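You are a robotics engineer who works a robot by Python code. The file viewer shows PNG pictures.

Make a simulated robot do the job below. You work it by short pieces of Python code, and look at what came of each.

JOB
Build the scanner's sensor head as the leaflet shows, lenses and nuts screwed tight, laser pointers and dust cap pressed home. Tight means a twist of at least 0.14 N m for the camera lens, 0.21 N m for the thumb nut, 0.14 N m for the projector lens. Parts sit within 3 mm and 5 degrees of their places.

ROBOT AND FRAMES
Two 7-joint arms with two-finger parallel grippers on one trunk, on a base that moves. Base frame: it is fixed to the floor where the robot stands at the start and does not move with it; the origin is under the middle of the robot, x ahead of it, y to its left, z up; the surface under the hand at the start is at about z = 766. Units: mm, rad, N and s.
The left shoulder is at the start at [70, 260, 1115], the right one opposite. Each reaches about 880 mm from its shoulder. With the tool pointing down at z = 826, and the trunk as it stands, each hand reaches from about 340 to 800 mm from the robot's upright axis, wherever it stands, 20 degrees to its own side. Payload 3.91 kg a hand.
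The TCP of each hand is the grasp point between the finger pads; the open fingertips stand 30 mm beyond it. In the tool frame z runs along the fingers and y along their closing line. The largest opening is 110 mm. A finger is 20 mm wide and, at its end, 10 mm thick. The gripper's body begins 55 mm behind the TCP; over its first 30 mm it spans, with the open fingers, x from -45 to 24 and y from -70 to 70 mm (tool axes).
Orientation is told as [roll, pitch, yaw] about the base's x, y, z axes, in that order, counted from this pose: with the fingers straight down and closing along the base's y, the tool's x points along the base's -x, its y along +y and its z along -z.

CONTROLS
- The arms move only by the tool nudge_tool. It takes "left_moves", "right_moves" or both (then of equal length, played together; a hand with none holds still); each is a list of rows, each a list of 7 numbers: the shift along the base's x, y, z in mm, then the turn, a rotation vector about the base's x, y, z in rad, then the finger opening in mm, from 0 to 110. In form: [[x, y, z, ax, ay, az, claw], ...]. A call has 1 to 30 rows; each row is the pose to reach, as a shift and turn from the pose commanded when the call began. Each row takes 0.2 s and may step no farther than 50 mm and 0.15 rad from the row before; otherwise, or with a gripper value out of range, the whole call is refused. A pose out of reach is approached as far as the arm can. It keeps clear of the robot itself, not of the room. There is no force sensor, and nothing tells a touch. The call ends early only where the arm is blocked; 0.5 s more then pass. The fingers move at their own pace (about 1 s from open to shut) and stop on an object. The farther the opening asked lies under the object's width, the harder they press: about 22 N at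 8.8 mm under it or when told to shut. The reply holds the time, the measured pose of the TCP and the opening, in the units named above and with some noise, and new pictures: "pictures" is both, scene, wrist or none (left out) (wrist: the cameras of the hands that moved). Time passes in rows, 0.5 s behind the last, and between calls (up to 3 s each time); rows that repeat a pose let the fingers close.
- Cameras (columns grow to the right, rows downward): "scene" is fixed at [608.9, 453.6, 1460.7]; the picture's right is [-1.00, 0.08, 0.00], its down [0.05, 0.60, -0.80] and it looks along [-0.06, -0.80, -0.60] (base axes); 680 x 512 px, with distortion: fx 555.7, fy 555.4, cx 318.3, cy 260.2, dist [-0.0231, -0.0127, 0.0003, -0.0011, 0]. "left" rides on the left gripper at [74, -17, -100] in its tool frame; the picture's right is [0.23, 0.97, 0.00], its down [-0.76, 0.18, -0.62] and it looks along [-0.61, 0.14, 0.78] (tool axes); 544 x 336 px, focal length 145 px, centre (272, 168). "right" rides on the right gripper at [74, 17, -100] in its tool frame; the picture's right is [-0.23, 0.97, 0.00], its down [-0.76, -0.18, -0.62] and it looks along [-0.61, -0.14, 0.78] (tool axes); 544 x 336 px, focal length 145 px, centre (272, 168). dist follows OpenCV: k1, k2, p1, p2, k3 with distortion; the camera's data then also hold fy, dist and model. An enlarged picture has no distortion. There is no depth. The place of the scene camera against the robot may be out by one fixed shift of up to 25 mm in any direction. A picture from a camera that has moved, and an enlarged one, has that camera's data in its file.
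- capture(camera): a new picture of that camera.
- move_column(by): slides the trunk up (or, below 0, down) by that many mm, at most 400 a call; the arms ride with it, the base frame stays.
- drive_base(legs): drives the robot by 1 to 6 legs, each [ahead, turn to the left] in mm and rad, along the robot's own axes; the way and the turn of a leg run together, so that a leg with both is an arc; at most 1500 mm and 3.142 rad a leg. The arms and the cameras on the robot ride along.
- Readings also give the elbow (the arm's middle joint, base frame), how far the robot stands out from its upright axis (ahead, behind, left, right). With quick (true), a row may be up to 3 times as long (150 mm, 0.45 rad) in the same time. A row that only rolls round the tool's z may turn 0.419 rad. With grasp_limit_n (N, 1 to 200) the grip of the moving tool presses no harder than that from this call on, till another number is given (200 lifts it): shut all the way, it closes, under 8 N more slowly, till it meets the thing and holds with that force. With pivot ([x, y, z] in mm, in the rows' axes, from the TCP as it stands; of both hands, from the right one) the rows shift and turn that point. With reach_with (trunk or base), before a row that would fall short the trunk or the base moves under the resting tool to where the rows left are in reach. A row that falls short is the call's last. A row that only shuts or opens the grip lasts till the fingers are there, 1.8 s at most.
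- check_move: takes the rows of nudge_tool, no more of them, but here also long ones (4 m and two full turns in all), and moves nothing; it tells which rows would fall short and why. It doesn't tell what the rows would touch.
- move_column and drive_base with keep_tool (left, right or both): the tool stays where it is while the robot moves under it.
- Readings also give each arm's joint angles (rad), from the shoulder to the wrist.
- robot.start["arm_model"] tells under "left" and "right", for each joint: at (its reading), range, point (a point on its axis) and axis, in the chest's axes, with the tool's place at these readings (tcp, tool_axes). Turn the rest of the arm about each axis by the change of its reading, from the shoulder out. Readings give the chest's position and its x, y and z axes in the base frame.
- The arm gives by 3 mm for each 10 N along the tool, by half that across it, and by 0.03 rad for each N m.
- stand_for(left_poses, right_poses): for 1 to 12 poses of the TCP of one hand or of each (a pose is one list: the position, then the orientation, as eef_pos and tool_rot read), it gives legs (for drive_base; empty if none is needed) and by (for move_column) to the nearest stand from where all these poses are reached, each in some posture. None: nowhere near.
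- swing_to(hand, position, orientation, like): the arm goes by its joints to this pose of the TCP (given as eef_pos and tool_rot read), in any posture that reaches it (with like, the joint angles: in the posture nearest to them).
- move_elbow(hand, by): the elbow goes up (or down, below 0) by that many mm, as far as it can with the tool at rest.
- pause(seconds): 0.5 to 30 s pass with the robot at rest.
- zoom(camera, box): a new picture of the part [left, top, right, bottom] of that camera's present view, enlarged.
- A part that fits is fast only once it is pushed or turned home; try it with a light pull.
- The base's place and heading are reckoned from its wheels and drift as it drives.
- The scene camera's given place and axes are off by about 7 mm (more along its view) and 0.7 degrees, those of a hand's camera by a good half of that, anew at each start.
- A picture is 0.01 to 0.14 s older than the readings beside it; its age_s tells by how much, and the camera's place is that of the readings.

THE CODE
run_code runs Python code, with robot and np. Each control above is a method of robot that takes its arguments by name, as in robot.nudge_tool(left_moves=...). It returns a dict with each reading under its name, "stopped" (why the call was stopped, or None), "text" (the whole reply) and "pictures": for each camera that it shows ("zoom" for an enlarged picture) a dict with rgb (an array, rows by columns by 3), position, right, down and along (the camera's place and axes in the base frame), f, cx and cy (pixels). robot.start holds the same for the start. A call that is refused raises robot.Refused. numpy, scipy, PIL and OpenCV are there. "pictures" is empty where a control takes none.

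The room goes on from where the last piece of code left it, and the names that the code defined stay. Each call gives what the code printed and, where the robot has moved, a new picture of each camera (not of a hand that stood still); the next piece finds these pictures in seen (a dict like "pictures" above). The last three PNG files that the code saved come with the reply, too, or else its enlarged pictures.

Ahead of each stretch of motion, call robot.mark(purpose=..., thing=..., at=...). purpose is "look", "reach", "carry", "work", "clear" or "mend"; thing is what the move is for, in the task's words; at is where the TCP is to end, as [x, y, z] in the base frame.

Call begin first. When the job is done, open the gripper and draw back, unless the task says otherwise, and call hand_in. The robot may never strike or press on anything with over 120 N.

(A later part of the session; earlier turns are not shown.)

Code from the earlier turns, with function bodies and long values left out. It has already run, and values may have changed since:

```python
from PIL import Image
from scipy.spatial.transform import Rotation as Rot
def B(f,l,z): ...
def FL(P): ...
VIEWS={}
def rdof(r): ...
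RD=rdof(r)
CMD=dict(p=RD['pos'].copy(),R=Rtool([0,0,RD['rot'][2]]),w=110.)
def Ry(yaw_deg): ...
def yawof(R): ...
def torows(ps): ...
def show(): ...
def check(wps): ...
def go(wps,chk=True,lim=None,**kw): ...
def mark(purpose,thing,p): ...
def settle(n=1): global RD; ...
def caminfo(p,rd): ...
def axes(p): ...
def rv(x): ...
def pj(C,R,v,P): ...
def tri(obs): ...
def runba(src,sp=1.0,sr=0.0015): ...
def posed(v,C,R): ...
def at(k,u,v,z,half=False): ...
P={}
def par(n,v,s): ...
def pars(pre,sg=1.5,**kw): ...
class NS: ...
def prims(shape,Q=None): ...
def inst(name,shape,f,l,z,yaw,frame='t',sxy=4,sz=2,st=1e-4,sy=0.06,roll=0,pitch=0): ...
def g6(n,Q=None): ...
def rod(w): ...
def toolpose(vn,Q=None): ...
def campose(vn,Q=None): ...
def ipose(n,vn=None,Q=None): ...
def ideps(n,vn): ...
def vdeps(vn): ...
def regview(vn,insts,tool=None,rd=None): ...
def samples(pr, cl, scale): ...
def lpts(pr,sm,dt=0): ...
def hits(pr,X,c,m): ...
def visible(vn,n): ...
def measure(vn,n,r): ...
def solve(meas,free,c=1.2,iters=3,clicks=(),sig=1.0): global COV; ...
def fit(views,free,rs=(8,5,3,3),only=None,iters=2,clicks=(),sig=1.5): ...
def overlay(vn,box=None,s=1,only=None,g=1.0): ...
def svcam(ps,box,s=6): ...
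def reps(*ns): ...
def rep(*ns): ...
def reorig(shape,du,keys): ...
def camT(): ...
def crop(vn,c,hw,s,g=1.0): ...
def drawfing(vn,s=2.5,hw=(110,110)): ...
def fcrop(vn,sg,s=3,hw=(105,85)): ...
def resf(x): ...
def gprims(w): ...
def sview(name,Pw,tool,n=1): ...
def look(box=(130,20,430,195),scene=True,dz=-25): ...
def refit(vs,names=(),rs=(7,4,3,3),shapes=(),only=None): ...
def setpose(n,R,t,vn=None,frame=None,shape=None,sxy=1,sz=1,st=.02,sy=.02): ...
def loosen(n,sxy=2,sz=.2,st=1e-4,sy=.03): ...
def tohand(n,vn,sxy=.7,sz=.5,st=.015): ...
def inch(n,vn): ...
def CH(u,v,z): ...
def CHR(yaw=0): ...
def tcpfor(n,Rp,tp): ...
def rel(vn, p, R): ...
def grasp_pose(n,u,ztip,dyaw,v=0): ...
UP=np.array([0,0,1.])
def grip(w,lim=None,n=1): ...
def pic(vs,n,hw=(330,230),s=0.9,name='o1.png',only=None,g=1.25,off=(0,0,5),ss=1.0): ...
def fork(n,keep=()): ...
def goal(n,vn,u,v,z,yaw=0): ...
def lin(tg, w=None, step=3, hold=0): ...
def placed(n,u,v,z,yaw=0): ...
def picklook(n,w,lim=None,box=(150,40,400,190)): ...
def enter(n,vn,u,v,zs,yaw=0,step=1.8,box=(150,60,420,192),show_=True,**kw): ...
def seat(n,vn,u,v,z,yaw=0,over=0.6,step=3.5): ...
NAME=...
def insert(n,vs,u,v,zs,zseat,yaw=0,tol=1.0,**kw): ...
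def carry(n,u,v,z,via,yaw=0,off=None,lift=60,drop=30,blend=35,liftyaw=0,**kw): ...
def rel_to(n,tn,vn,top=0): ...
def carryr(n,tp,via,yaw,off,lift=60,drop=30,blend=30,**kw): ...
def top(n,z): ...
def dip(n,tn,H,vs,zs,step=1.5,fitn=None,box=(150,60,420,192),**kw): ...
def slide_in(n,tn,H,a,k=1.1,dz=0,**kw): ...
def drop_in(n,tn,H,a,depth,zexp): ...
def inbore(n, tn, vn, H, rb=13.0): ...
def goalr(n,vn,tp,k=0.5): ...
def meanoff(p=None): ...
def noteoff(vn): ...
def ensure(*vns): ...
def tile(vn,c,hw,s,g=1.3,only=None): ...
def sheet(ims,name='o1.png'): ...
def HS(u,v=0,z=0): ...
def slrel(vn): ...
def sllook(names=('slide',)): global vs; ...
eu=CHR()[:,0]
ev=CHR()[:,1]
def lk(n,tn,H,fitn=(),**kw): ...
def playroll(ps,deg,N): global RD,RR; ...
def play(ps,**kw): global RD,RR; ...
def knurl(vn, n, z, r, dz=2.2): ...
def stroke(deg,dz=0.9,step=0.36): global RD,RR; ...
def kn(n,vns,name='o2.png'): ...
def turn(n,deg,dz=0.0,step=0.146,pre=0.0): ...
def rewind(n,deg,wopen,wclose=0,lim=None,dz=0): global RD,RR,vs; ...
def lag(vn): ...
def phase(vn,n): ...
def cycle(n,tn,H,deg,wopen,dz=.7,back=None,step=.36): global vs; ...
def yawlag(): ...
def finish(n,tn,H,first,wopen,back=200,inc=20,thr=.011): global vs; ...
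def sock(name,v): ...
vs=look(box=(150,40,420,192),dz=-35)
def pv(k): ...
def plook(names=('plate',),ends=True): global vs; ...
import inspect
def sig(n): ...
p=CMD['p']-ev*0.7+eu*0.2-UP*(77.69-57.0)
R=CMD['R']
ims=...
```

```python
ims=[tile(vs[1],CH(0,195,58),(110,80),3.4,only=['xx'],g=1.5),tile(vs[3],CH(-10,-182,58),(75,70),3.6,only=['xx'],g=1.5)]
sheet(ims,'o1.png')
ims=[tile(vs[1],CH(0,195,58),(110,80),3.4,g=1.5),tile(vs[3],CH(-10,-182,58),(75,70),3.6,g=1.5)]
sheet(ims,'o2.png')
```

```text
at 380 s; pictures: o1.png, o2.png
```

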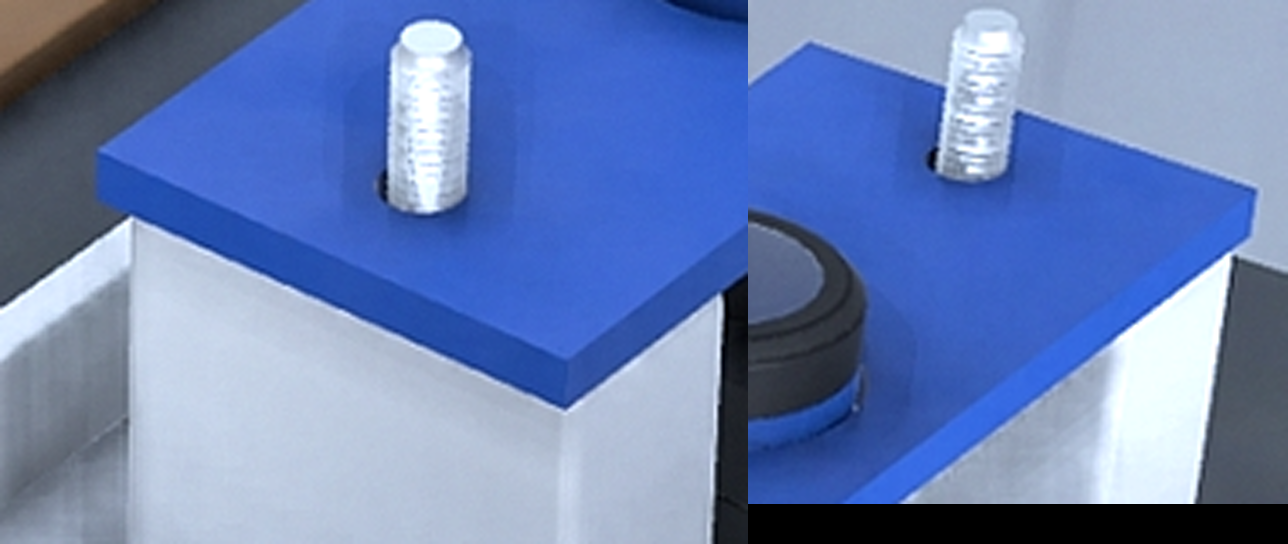

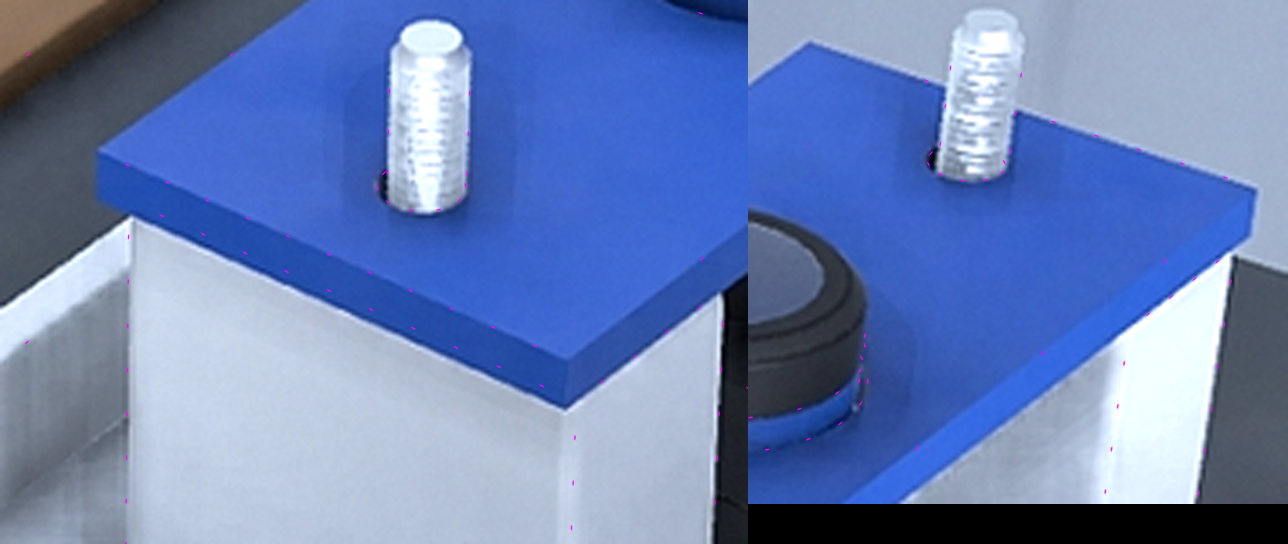

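```python
mark('clear',NAME['plate'],CMD['p'])
grip(72)
plook();fork('plate',keep=vs);R_,t_=CHR(0),CH(0.3,0,58.5);setpose('plate',R_,t_,vs[0],frame='ch',sxy=1,sz=1.5,st=.004,sy=.004) 
refit(vs,['plate']);print(inch('plate',vs[0]));rep('plate')
ims=[tile(vs[1],CH(0,195,58),(110,80),3.4,only=['xx'],g=1.5),tile(vs[3],CH(-10,-182,58),(75,70),3.6,only=['xx'],g=1.5)]
sheet(ims,'o1.png')
sview('snut',B(497,20,770),vs[0]);sheet([tile('snut',B(497,20,770),(170,150),3.2,only=['xx'],g=1.5)],'o2.png')
```

```text
t 380.2 TCP fl [ 676.3 -185.4  849.1] err [ 0.9  1.8 -0.6] yaw 90.75 roterr [ 0.002 -0.001  0.002] w 71.9 q [ 1.32  1.68 -1.88  1.62 -1.    0.    0.43]
fit: n 127 median px 1.13
fit: n 1286 median px 0.44
v115 true TCP [ 676.39 -185.4   848.54] true-cmd [ 0.95  1.84 -1.16] rot mrad [2.3 0.1 1.7] T [-0.74  0.2  -0.59]
plate [ 0.67  0.22 59.25] tilt [0.02 0.08] yaw 0.01
   res [('v115', 45, 0.88), ('sl115', 71, 0.21), ('sm115', 84, 0.22), ('sr115', 48, 0.3)] sd [0.06, 0.06, 0.07, 0.03, 0.15, 0.04]
(array([ 0.67188977,  0.2236655 , 59.25086461]), array([0.02295453, 0.08066923, 0.00601758]))
plate [ 0.67  0.22 59.25] tilt [0.02 0.08] yaw 0.01
at 380 s; pictures: scene, right, o1.png, o2.png
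```

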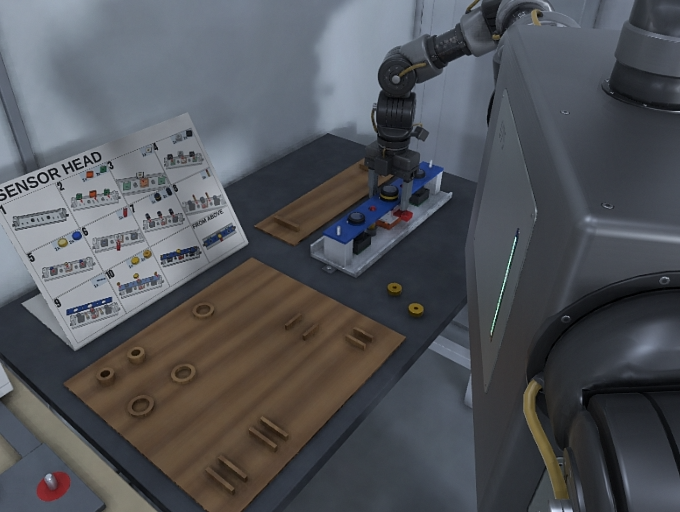

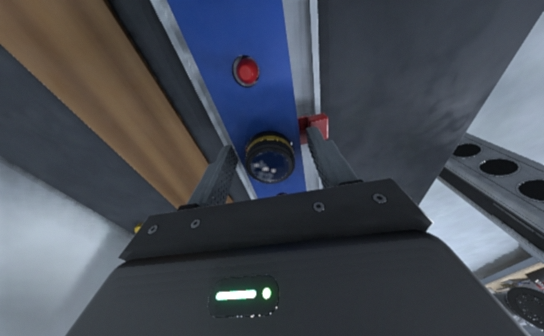

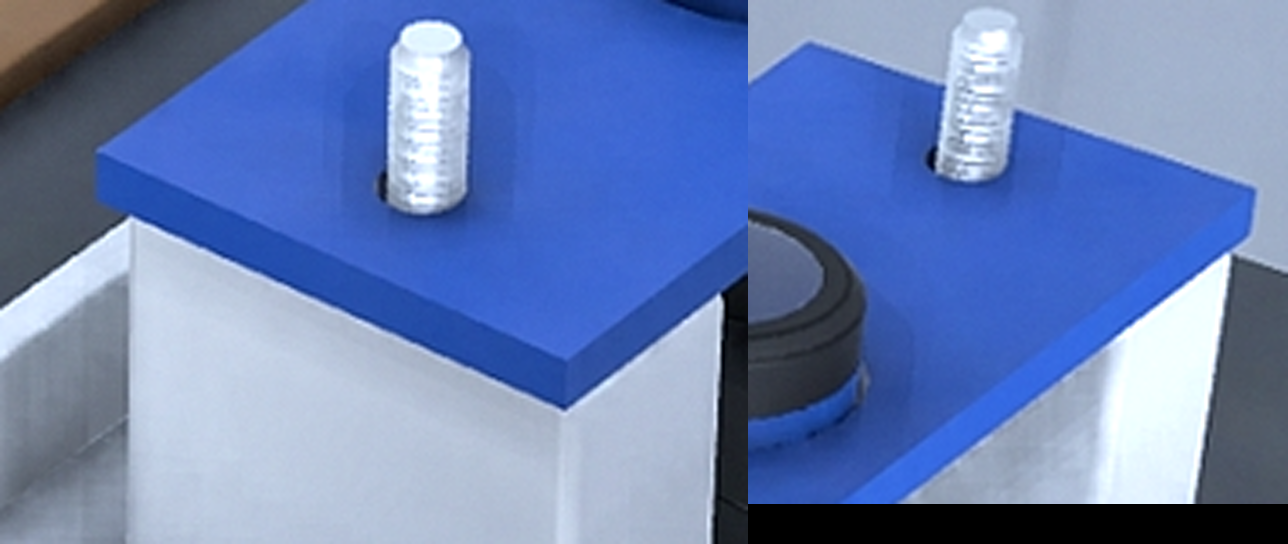

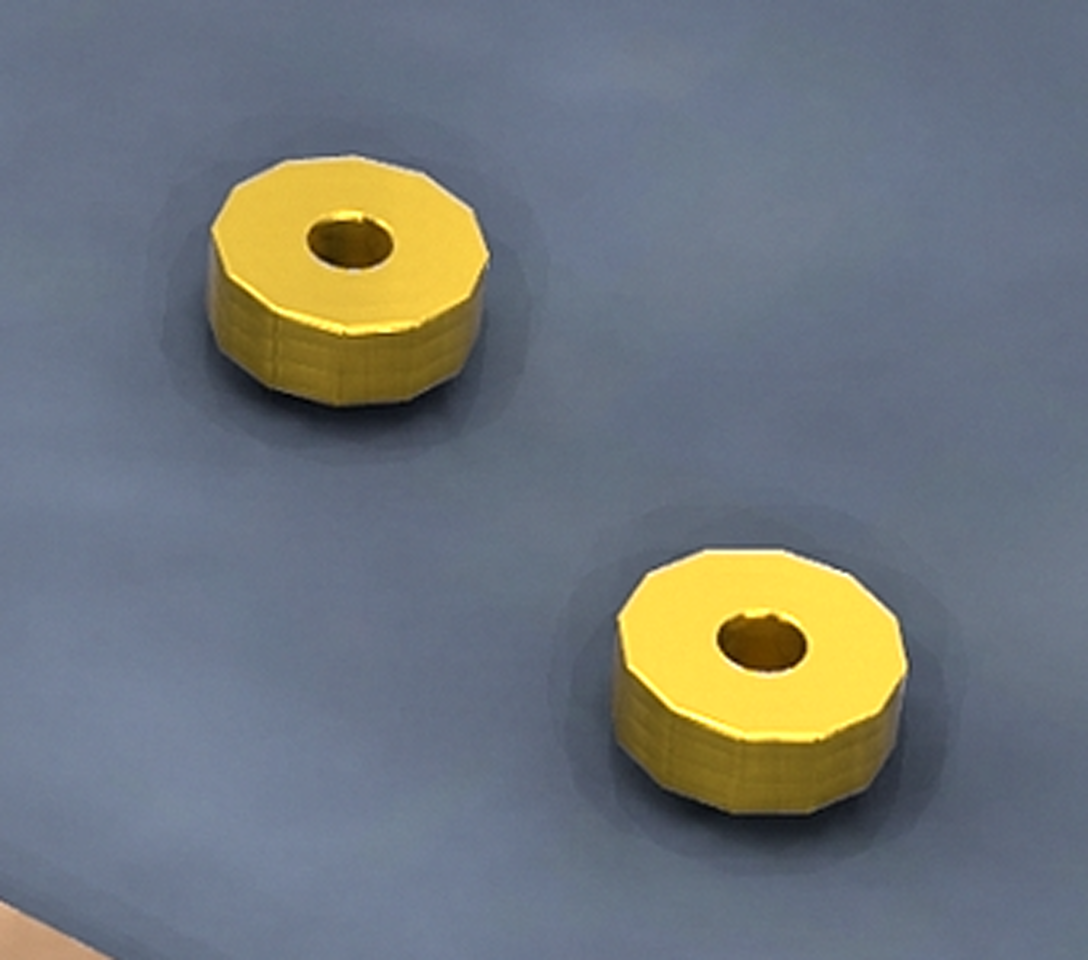

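```python
from PIL import ImageDraw
def drawpts(vn,c,hw,s,curves,g=1.3):
    C,Rc=campose(vn);u=pj(C,Rc,VIEWS[vn],c);box=[u[0]-hw[0],u[1]-hw[1],u[0]+hw[0],u[1]+hw[1]]
    im=Image.fromarray(overlay(vn,box,s,only=['xx'],g=g));d=ImageDraw.Draw(im)
    for pts,col in curves:
        for q in pts:
            w=pj(C,Rc,VIEWS[vn],q);x=(w[0]-int(box[0])+.5)*s-.5;y=(w[1]-int(box[1])+.5)*s-.5
            d.ellipse([x-1,y-1,x+1,y+1],fill=col)
    return np.array(im)
circ=lambda u,v,z,r,n=24:[CH(u+r*np.cos(a),v+r*np.sin(a),z) for a in np.linspace(0,2*np.pi,n,endpoint=False)]
a=drawpts('sl112',CH(0,187,58),(100,75),4,[(circ(0,187.18,57.5,3.94),'red'),(circ(0,187.18,59.25,3.94),'lime')])
sheet([a],'o1.png')
z=robot.zoom(camera='scene',box=[90,215,250,320])['pictures']['zoom'];Image.fromarray(z['rgb']).resize((1280,int(1280*z['rgb'].shape[0]/z['rgb'].shape[1])),Image.LANCZOS).save('o2.png')
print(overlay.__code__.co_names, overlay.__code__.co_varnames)
```

```text
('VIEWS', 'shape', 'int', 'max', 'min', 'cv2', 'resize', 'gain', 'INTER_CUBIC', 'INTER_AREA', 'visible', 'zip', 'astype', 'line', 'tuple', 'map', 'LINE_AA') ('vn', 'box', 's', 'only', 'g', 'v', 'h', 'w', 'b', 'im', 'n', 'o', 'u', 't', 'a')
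at 380 s; pictures: o1.png, o2.png
```

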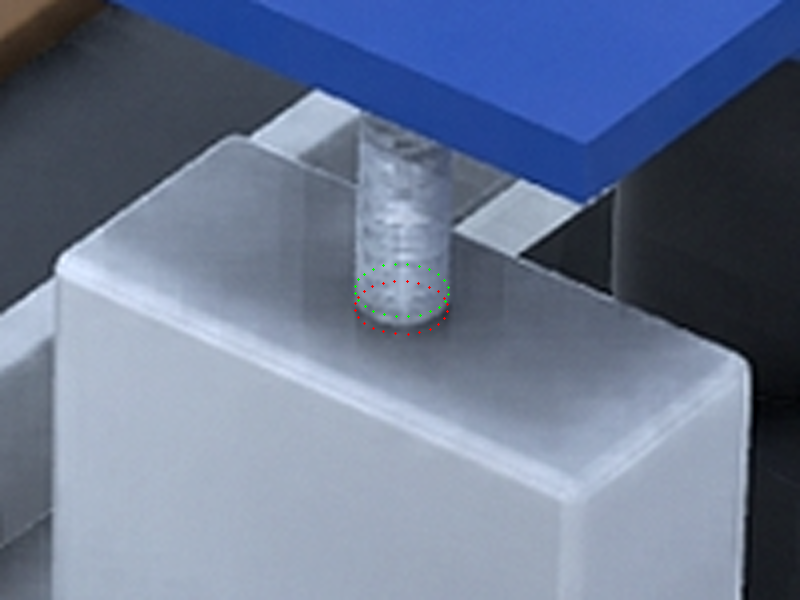

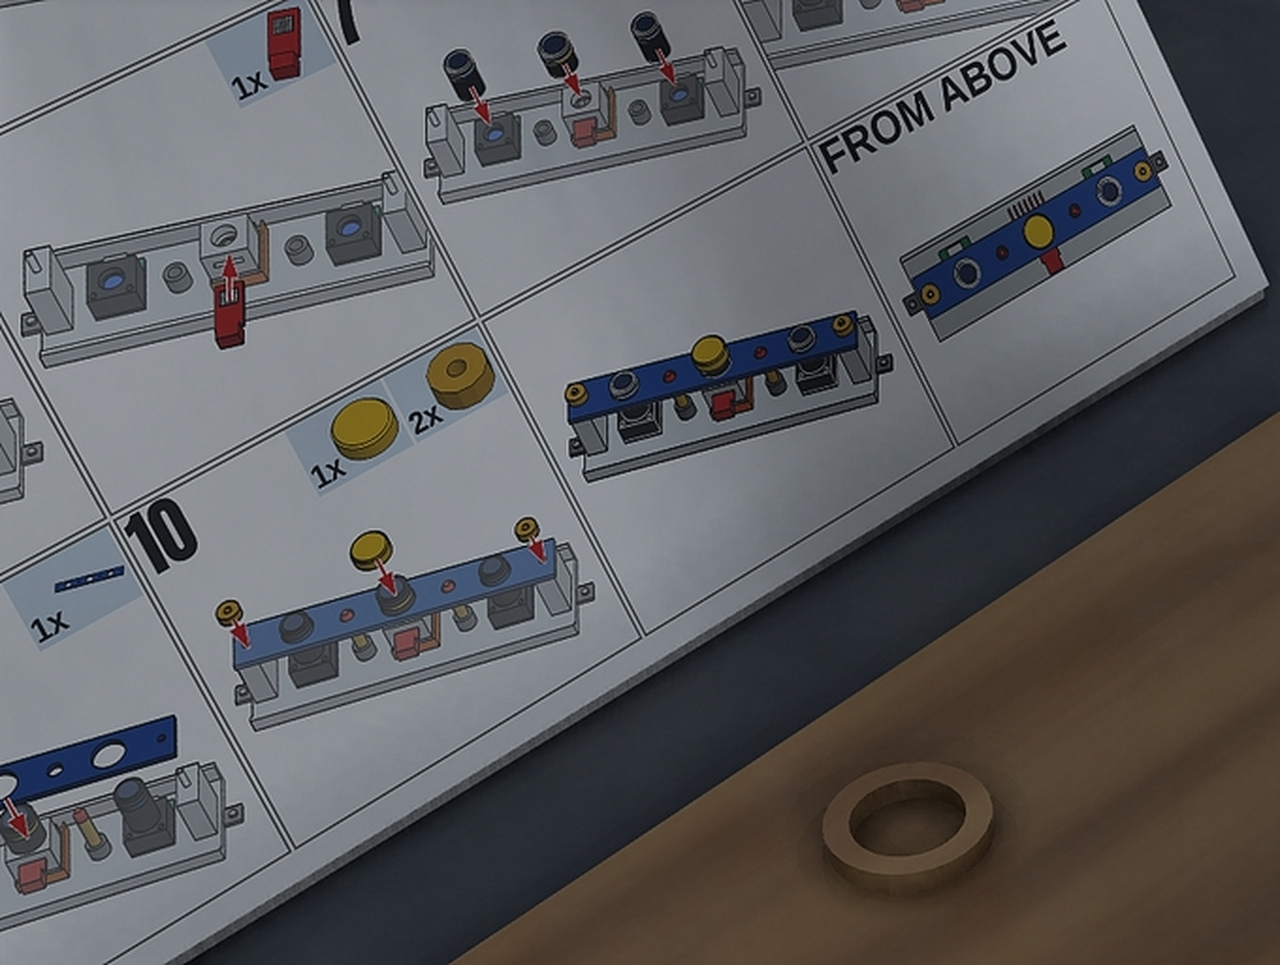

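```python
from scipy.ndimage import map_coordinates, gaussian_filter
from scipy.optimize import least_squares
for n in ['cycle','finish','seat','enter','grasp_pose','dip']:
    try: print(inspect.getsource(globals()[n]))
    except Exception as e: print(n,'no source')
print(VIEWS['snut'].keys())
def pjs(vn,pts):
    C,Rc=campose(vn);return np.array([pj(C,Rc,VIEWS[vn],q) for q in pts])
ef=B(1,0,0)-B(0,0,0);el=B(0,1,0)-B(0,0,0)
def nutfit(vn,c,hide=None,r0=13.6,dr=2.2,dbg=False):
    # c: centre of the top face (base). returns centre shift (f,l), apothem, azimuth of a flat's normal (deg, table frame, mod 30)
    v=VIEWS[vn];key=[k for k in v if isinstance(v[k],np.ndarray) and v[k].ndim==3][0];im=gaussian_filter(v[key].astype(float),(1,1,0))
    ch=im[...,0]+im[...,1]-im[...,2]
    th=np.deg2rad(np.arange(0,360,3.));rs=np.arange(r0-dr,r0+dr,.05);E=[]
    for t in th:
        d=np.cos(t)*ef+np.sin(t)*el;u=pjs(vn,[c+d*rs[0],c+d*rs[-1]]);uu=u[0]+(u[1]-u[0])*np.linspace(0,1,len(rs))[:,None]
        pr=map_coordinates(ch,[uu[:,1],uu[:,0]],order=1);g=-np.gradient(pr);k=np.argmax(g)
        if 2<k<len(rs)-3 and not(hide and hide(np.rad2deg(t))): E.append((rs[k]*np.cos(t),rs[k]*np.sin(t),g[k]))
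    E=np.array(E)
    def res(x):
        d=E[:,:2]-x[:2];a=np.arctan2(d[:,1],d[:,0])-x[3];a=(a+np.pi/12)%(np.pi/6)-np.pi/12
        return np.hypot(*d.T)*np.cos(a)-x[2]
    best=min((least_squares(res,[0,0,13.4,p],loss='soft_l1',f_scale=.1) for p in np.deg2rad(np.arange(0,30,5))),key=lambda r:r.cost)
    x=best.x;return x[:2],x[2],np.rad2deg(x[3])%30,float(np.median(abs(res(x)))),len(E)
for n in ['n1','n2']:
    t=top(n,P['nut.h']);print(n,FL(t).round(2),nutfit('snut',t))
Image.new('RGB',(8,8)).save('o1.png')
```

```text
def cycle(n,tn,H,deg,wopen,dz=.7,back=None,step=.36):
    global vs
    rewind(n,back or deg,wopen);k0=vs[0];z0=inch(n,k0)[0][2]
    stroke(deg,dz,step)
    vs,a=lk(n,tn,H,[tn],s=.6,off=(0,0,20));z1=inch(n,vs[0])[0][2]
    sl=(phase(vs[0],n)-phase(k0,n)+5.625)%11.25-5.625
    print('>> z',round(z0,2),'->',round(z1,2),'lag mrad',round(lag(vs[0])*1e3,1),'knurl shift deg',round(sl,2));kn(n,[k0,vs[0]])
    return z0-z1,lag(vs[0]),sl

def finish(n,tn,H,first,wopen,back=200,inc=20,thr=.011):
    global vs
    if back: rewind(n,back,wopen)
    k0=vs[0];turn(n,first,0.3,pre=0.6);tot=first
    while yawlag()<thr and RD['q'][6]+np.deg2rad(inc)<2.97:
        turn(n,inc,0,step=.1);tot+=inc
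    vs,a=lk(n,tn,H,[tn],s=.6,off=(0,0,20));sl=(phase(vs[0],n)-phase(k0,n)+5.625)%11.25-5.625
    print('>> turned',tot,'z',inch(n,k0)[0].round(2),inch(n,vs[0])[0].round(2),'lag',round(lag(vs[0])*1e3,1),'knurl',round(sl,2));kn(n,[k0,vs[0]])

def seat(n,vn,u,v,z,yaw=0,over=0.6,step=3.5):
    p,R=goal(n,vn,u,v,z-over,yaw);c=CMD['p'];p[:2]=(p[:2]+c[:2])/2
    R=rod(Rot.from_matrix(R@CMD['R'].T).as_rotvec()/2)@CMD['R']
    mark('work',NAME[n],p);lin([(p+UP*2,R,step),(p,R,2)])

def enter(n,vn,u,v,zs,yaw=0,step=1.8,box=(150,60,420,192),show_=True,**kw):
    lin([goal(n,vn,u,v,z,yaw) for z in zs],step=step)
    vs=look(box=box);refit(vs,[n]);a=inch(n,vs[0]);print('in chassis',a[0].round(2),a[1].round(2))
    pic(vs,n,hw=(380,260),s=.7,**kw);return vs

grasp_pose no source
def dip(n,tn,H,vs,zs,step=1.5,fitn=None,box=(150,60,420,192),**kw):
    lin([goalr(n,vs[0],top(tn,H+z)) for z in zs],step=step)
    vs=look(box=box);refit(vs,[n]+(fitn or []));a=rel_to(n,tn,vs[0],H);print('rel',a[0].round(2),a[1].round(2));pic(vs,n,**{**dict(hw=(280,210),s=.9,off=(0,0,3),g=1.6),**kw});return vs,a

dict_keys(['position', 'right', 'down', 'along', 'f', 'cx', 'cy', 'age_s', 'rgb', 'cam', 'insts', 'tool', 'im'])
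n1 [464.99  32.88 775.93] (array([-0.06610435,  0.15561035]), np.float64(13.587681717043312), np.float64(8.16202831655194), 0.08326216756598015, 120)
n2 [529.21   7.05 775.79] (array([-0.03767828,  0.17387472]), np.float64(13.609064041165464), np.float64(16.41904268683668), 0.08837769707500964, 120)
at 380 s; pictures: o1.png
```

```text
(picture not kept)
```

```python
print(NAME)
NAME.setdefault('n1','thumb nut');NAME.setdefault('n2','thumb nut')
t=top('n2',0);fl=FL(t);R=Ry(166.4);p=B(fl[0]-.04,fl[1]+.17,795.8)-meanoff()
wps=[(CMD['p']+UP*70,CMD['R'],72),(B(540,-5,905),Ry(160),48),(p+UP*30,R,46),(p,R,46)]
print(check(wps))
mark('reach',NAME['n2'],p)
go(wps,blend=35,vmax=48,wmax=.146)
vs=look(box=(150,40,420,192));refit(vs,['n2']);rep('n2')
pic(vs,'n2',hw=(300,240),s=.9)
```

```text
{'sink': 'heat sink', 'bA': 'camera board', 'bB': 'camera board', 'led': 'LED board', 'h1': 'lens holder', 'h2': 'lens holder', 'hous': 'projector housing', 'f1': 'blue filter', 'f2': 'blue filter', 'cond': 'yellow condenser', 'slide': 'red pattern slide', 'le1': 'camera lens', 'le2': 'camera lens', 'pl': 'projector lens', 'la1': 'laser pointer', 'la2': 'laser pointer', 'plate': 'blue front plate', 'n1': 'thumb nut', 'n2': 'thumb nut', 'cap': 'dust cap'}
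True
t 384.2 TCP fl [529.3   8.6 797.3] err [0.6 1.6 1.1] yaw 166.56 roterr [-0.003  0.002  0.003] w 46.4 q [ 1.05  1.42 -1.96  2.28 -0.85 -0.6  -0.19]
fit: n 14 median px 0.67
fit: n 182 median px 0.4
v116 true TCP [530.36   8.34 796.99] true-cmd [1.65 1.35 0.75] rot mrad [-3.7  1.5  2.2] T [ 0.73 -0.01 -0.22]
n2 [529.18   7.17 766.06] tilt [0. 0.] yaw 0.0
   res [('v116', 53, 0.58), ('s116', 32, 0.35)] sd [0.12, 0.14, 0.14, 0.0, 0.0, 0.0]
n2 [529.18   7.17 766.06] tilt [0. 0.] yaw 0.0
at 384 s; pictures: scene, right, o1.png
```

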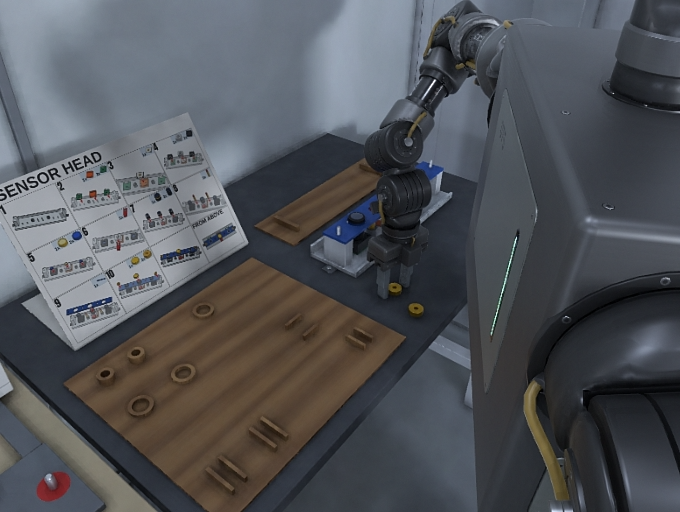

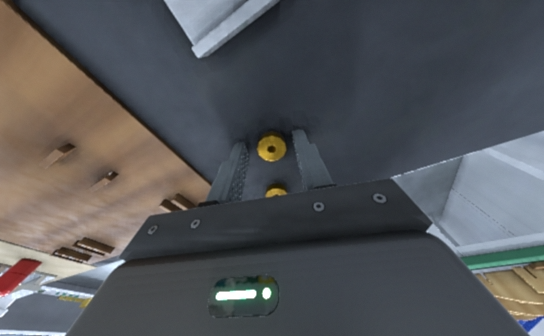

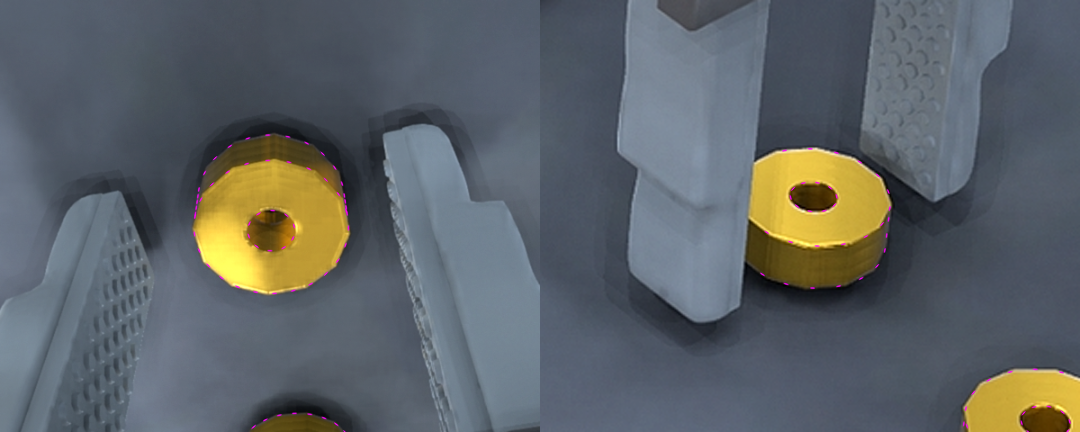

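```python
p,R=rel(vs[0],B(529.18,7.17,795.7),Ry(166.4));mark('reach',NAME['n2'],p)
lin([(p,CMD['R'])],w=38,step=3)
vs,m=picklook('n2',12,box=(150,40,420,192))
pic(vs,'n2',hw=(300,240),s=.9);print(RD['w'] if 'w' in RD else RD)
```

```text
t 385.0 TCP fl [528.3   7.6 794.9] err [ 0.8  1.8 -0. ] yaw 166.56 roterr [-0.001  0.001  0.003] w 38.4 q [ 1.04  1.43 -1.96  2.27 -0.84 -0.6  -0.2 ]
t 385.8 TCP fl [528.5   7.4 794.6] err [ 1.   1.6 -0.3] yaw 166.56 roterr [-0.001  0.001  0.003] w 25.8 q [ 1.04  1.43 -1.96  2.27 -0.84 -0.6  -0.2 ]
fit: n 13 median px 0.85
fit: n 142 median px 0.38
v117 true TCP [528.96   7.33 794.57] true-cmd [ 1.43  1.51 -0.38] rot mrad [-1.2  1.   2. ] T [0.67 0.3  0.38]
n2 [529.06   7.52 766.09] tilt [-0.02 -0.04] yaw 0.0
   res [('v117', 34, 0.77), ('s117', 18, 0.43)] sd [0.14, 0.17, 0.16, 0.22, 0.22, 0.0]
n2 [ -0.07  -0.25 -28.48] tilt [-0.06  0.08] yaw -166.51
25.8
at 386 s; pictures: scene, right, o1.png
```

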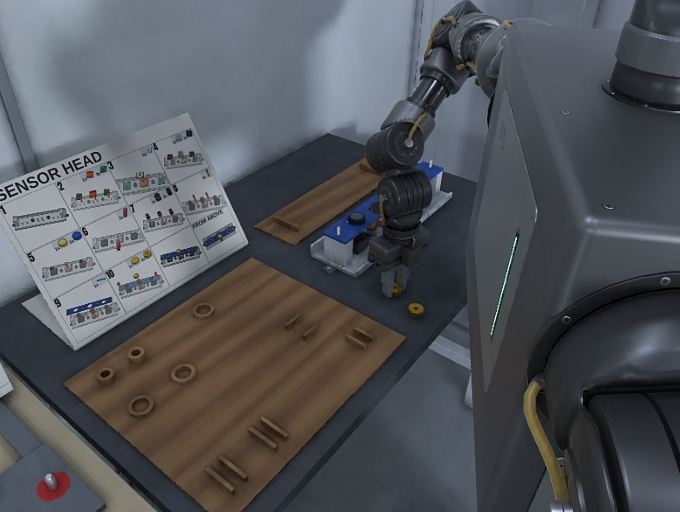

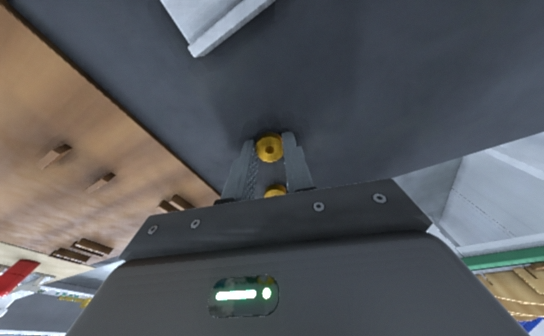

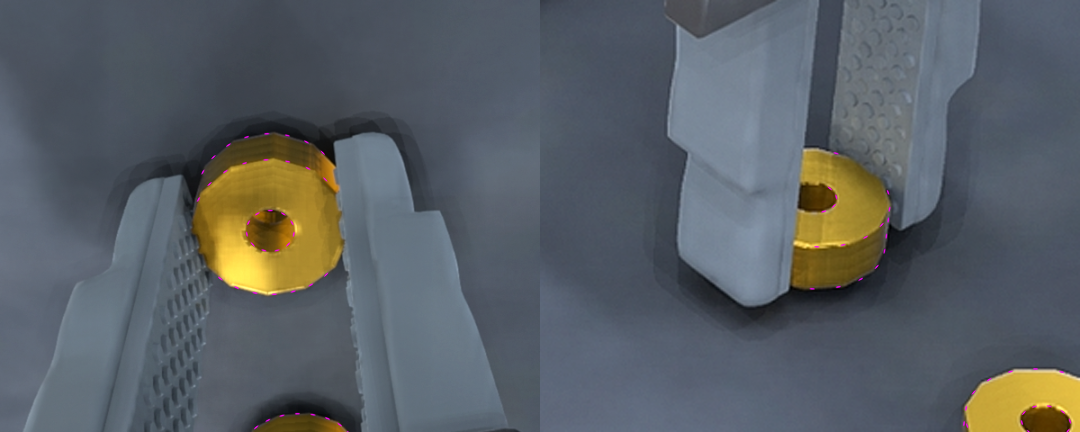

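```python
sock('stR',-187.18);sock('stL',187.18)
carryr('n2',CH(0,-187.18,88.0),[],250,meanoff(),lift=105,drop=25,blend=50)
vs,a=lk('n2','stR',81.6);print(RD['q'])
```

```text
CHECK: right hand would fall short: row 1 (row 1: joint 4 at its end (1 is at the shoulder); short by 16.0 mm and 0.0 rad; another posture of the arm reaches the last pose; with reach_with the robot looks for a place from which the rows are in reach)
Traceback (most recent call last):
  File "code126", line 2, in <module>
    carryr('n2',CH(0,-187.18,88.0),[],250,meanoff(),lift=105,drop=25,blend=50)
    ~~~~~~^^^^^^^^^^^^^^^^^^^^^^^^^^^^^^^^^^^^^^^^^^^^^^^^^^^^^^^^^^^^^^^^^^^^
  File "code54", line 14, in carryr
    go([(CMD['p']+UP*lift,CMD['R'],w)]+[(B(*q[:3]),Ry(q[3]),w) for q in via]+[(p+UP*drop,R,w),(p,R,w)],blend=blend,vmax=48,wmax=.146,**kw)
    ~~^^^^^^^^^^^^^^^^^^^^^^^^^^^^^^^^^^^^^^^^^^^^^^^^^^^^^^^^^^^^^^^^^^^^^^^^^^^^^^^^^^^^^^^^^^^^^^^^^^^^^^^^^^^^^^^^^^^^^^^^^^^^^^^^^^^^
  File "code20", line 52, in go
    if chk and not check(wps): raise RuntimeError('out of reach')
                               ^^^^^^^^^^^^^^^^^^^^^^^^^^^^^^^^^^
RuntimeError: out of reach
at 386 s; pictures: scene
```

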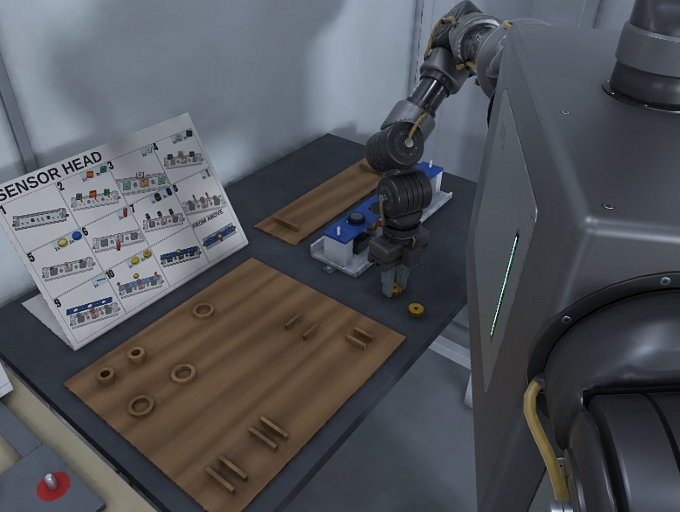

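```python
carryr('n2',CH(0,-187.18,88.0),[(560,-110,905,190)],250,meanoff(),lift=35,drop=28,blend=40)
vs,a=lk('n2','stR',81.6);print(RD['q'])
```

```text
t 389.9 TCP fl [ 678.4 -373.1  889.8] err [-0.   0.6  1.1] yaw -110.01 roterr [-0.001  0.001 -0.   ] w 25.8 q [ 0.91  1.66 -1.62  0.91 -1.01  0.46 -2.9 ]
fit: n 150 median px 0.78
fit: n 426 median px 0.47
v118 true TCP [ 678.98 -372.67  889.21] true-cmd [0.58 0.98 0.52] rot mrad [ 0.   1.  -0.3] T [ 0.09 -0.14  0.12]
n2 [  0.06  -0.3  -28.78] tilt [ 0.19 -0.16] yaw -166.51
   res [('v118', 36, 0.51), ('s118', 18, 0.57)] sd [0.16, 0.12, 0.23, 0.61, 0.48, 0.0]
rel [0.01 0.65 7.05] [-0.22 -0.07]
[ 0.913  1.658 -1.621  0.906 -1.011  0.459 -2.904]
at 390 s; pictures: scene, right, o1.png
```

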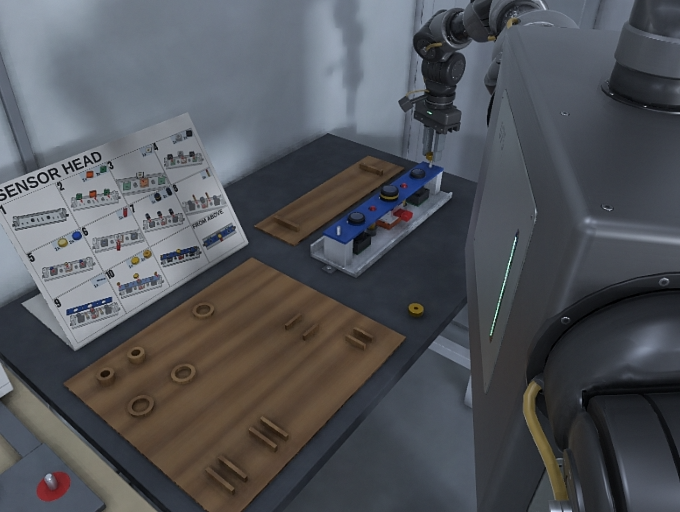

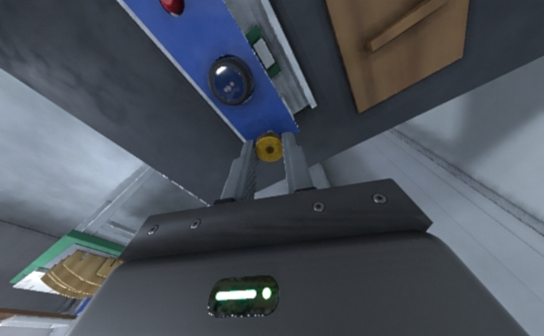

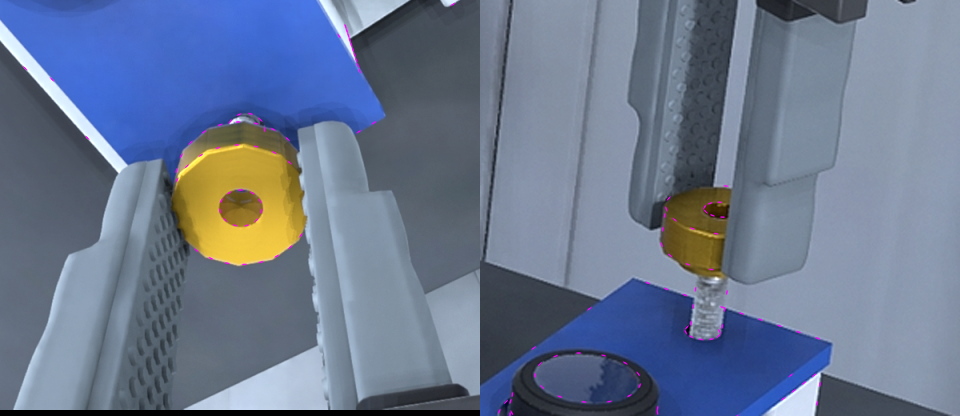

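```python
noteoff(vs[0])
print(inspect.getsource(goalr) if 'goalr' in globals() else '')
mark('work',NAME['n2'],CMD['p']-UP*8)
vs,a=dip('n2','stR',81.6,vs,[4.0,-1.0],step=1.6,box=(150,40,420,192))
```

```text
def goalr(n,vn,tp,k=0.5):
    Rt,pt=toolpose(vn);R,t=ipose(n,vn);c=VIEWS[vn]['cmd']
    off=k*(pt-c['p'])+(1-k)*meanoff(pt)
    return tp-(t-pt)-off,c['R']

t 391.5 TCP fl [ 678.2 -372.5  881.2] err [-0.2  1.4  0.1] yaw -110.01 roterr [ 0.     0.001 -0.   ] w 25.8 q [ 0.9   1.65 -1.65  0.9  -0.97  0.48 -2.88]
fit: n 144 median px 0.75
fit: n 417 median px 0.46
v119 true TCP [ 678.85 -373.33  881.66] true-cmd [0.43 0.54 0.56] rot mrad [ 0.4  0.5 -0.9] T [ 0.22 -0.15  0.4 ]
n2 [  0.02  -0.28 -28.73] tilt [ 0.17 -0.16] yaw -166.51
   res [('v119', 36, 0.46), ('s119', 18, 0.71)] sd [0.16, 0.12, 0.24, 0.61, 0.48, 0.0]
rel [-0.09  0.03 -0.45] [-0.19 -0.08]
at 392 s; pictures: scene, right, o1.png
```

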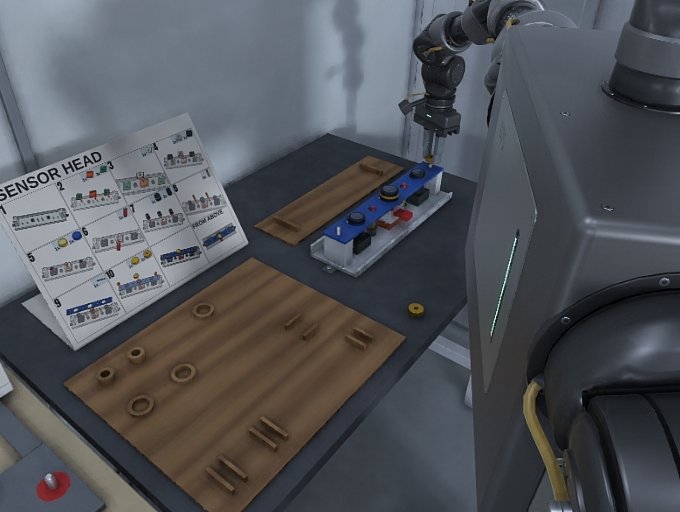

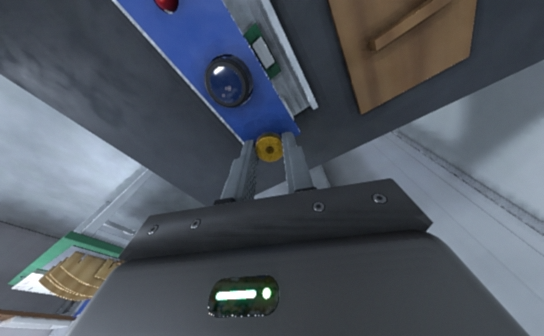

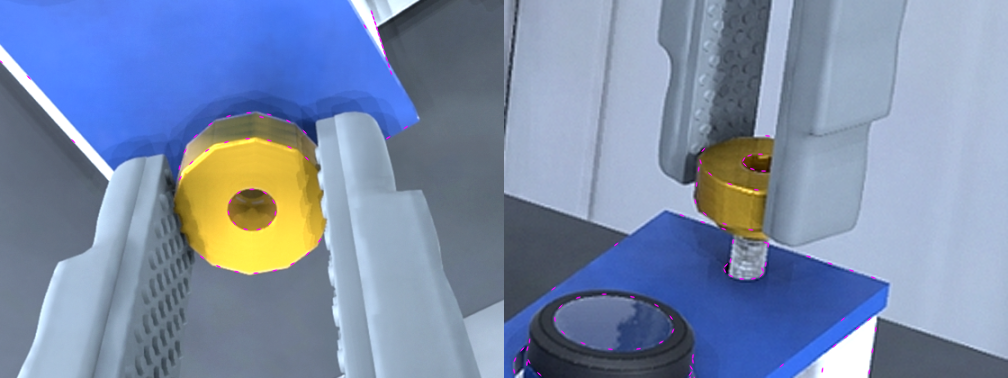

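```python
mark('work',NAME['n2'],CMD['p']-UP*4.5)
lin([(CMD['p']-UP*4.5,CMD['R'])],step=1.5)
vs,a=lk('n2','stR',81.6,s=.7)
```

```text
t 392.4 TCP fl [ 679.4 -372.9  877. ] err [1.  1.  0.4] yaw -110.01 roterr [-0.001  0.001 -0.   ] w 25.8 q [ 0.89  1.64 -1.66  0.89 -0.95  0.49 -2.87]
fit: n 154 median px 0.96
fit: n 461 median px 0.43
v120 true TCP [ 679.69 -373.45  876.98] true-cmd [1.26 0.42 0.38] rot mrad [ 0.6  1.2 -1.3] T [ 0.32 -0.3  -0.06]
n2 [  0.04  -0.3  -28.76] tilt [ 0.03 -0.21] yaw -166.51
   res [('v120', 36, 0.47), ('s120', 18, 0.55)] sd [0.15, 0.12, 0.23, 0.61, 0.48, 0.0]
rel [ 0.7  -0.12 -5.17] [-0.17  0.12]
at 392 s; pictures: scene, right, o1.png
```

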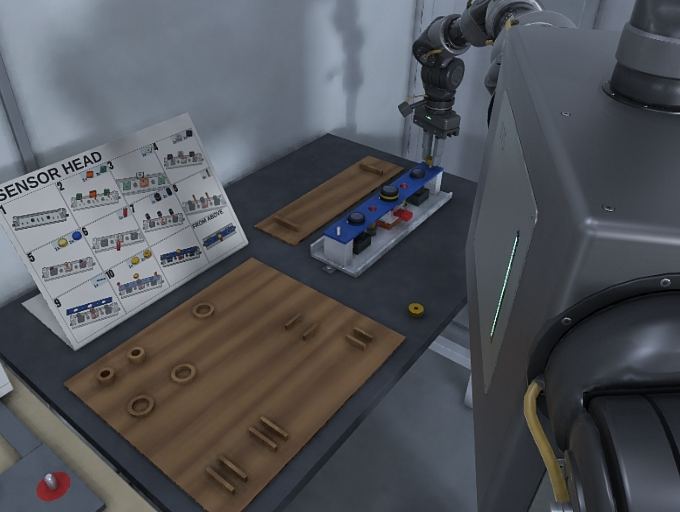

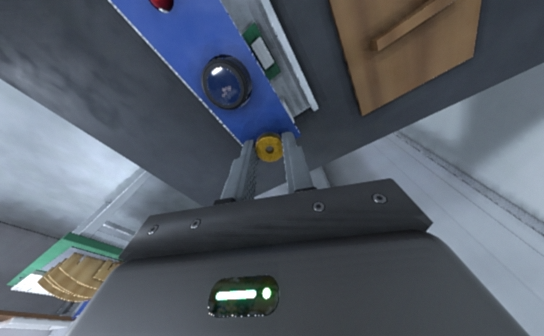

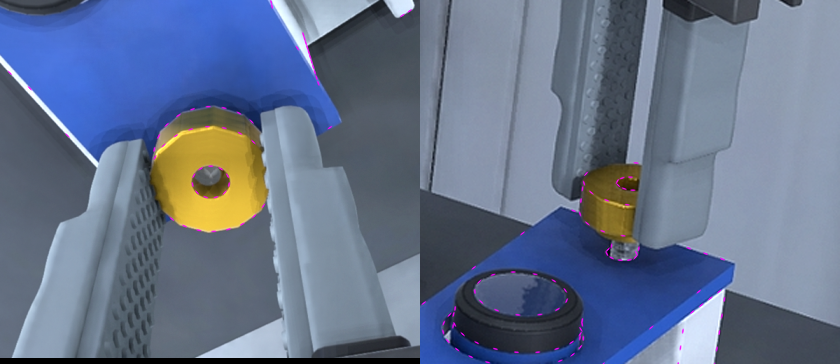

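```python
p=CMD['p']-UP*7.0-eu*0.3
mark('work',NAME['n2'],p)
lin([(p,CMD['R'])],step=1.8)
vs,a=lk('n2','stR',66.9,s=.7)
```

```text
t 393.4 TCP fl [ 678.9 -372.   874.1] err [0.8 1.9 4.5] yaw -110.07 roterr [-0.    -0.001 -0.001] w 25.2 q [ 0.89  1.63 -1.68  0.89 -0.93  0.5  -2.86]
fit: n 151 median px 0.72
fit: n 464 median px 0.46
v121 true TCP [ 678.99 -372.83  874.17] true-cmd [0.87 1.04 4.58] rot mrad [ 0.2 -0.9 -1.6] T [-0.56  0.1   0.41]
n2 [  0.35  -0.31 -28.84] tilt [-0.06 -0.21] yaw -166.51
   res [('v121', 34, 0.72), ('s121', 16, 0.67)] sd [0.17, 0.14, 0.24, 0.68, 0.52, 0.0]
rel [-0.04  0.22  6.65] [-0.16  0.07]
at 393 s; pictures: scene, o1.png
```

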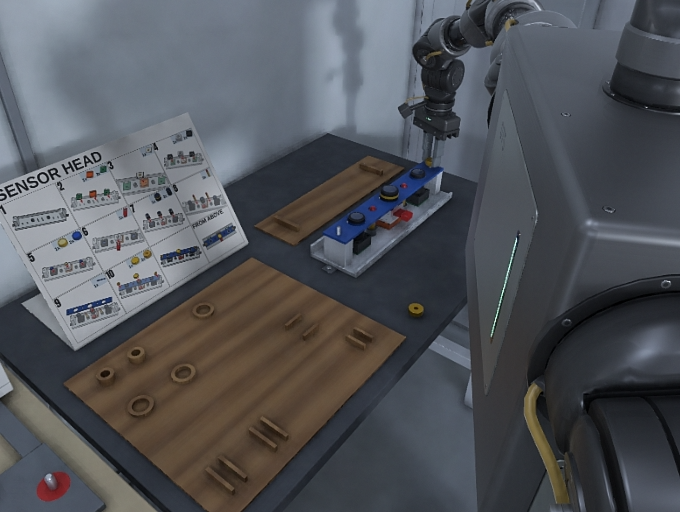

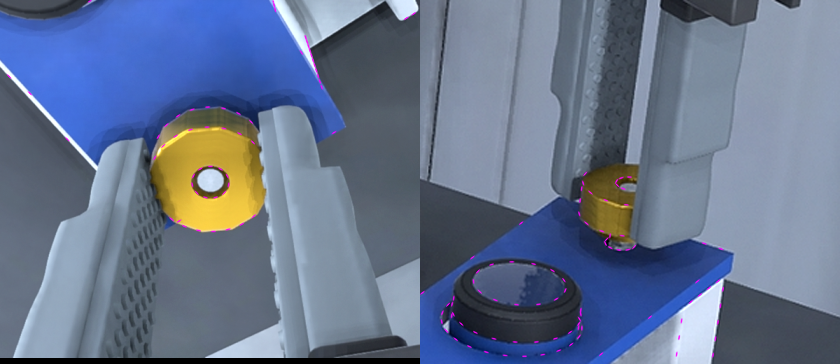

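```python
mark('work',NAME['n2'],CMD['p'])
z0=inch('n2',vs[0])[0][2]
stroke(330,dz=-1.6,step=.36)
vs,a=lk('n2','stR',66.9,s=.7);print('z',z0,inch('n2',vs[0])[0].round(2),'lag',round(lag(vs[0])*1e3,1))
```

```text
t 397.2 TCP fl [ 679.6 -372.8  873.5] err [1.5 1.  2.3] yaw -79.82 roterr [0.    0.004 0.003] w 25.2 q [ 1.23  1.63 -1.94  0.86 -1.    0.46  2.84]
fit: n 93 median px 0.46
fit: n 422 median px 0.35
v122 true TCP [ 678.8  -372.72  872.91] true-cmd [0.68 1.16 1.71] rot mrad [-0.2  2.6  1.8] T [ 0.01  0.71 -0.24]
n2 [  0.36  -0.29 -28.87] tilt [-0.24 -0.22] yaw -166.51
   res [('v122', 35, 0.69), ('s122', 23, 0.48)] sd [0.17, 0.13, 0.24, 0.63, 0.5, 0.0]
rel [-0.14  0.13  5.35] [-0.27  0.35]
z 73.55006968479722 [  -0.14 -187.05   72.25] lag 1.8
at 397 s; pictures: scene, right, o1.png
```

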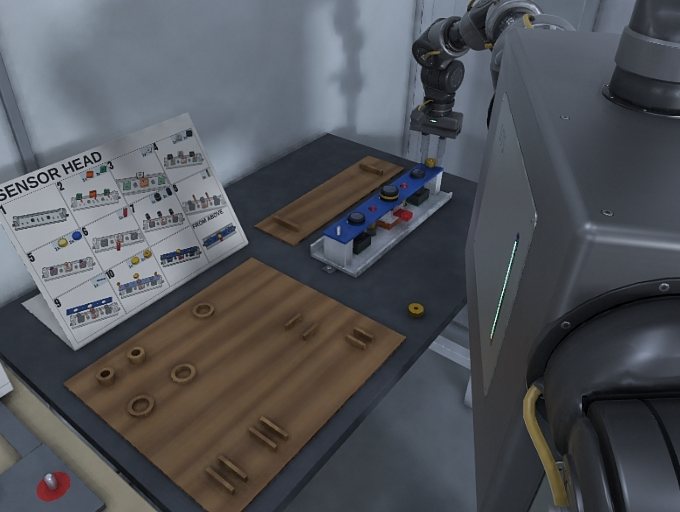

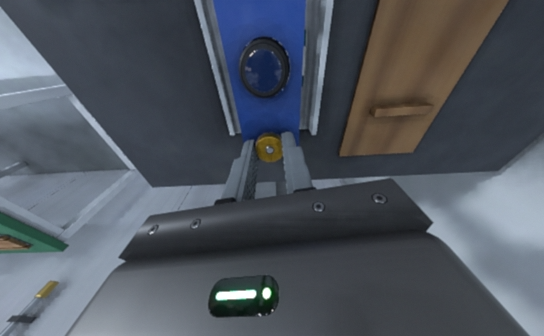

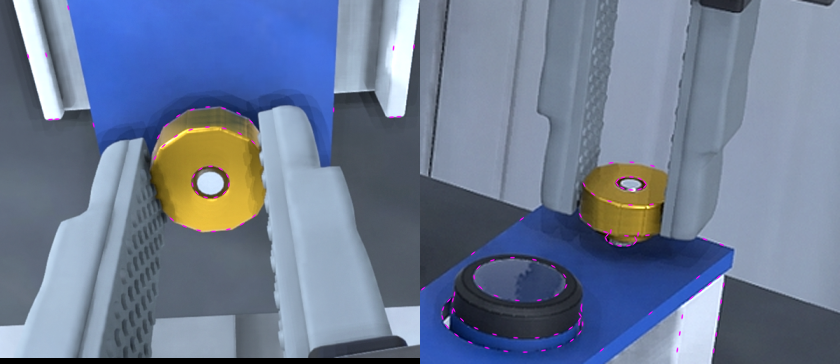

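```python
z=inch('n2',vs[0])[0][2]
a=drawpts(vs[1],CH(0,-187.18,70),(55,45),8,[(circ(0,-187.18,64.1,3.94),'red'),(circ(0,-187.18,z-3,7,40),'lime')],g=1.7)
sheet([a],'o1.png')
```

```text
at 397 s; pictures: o1.png
```

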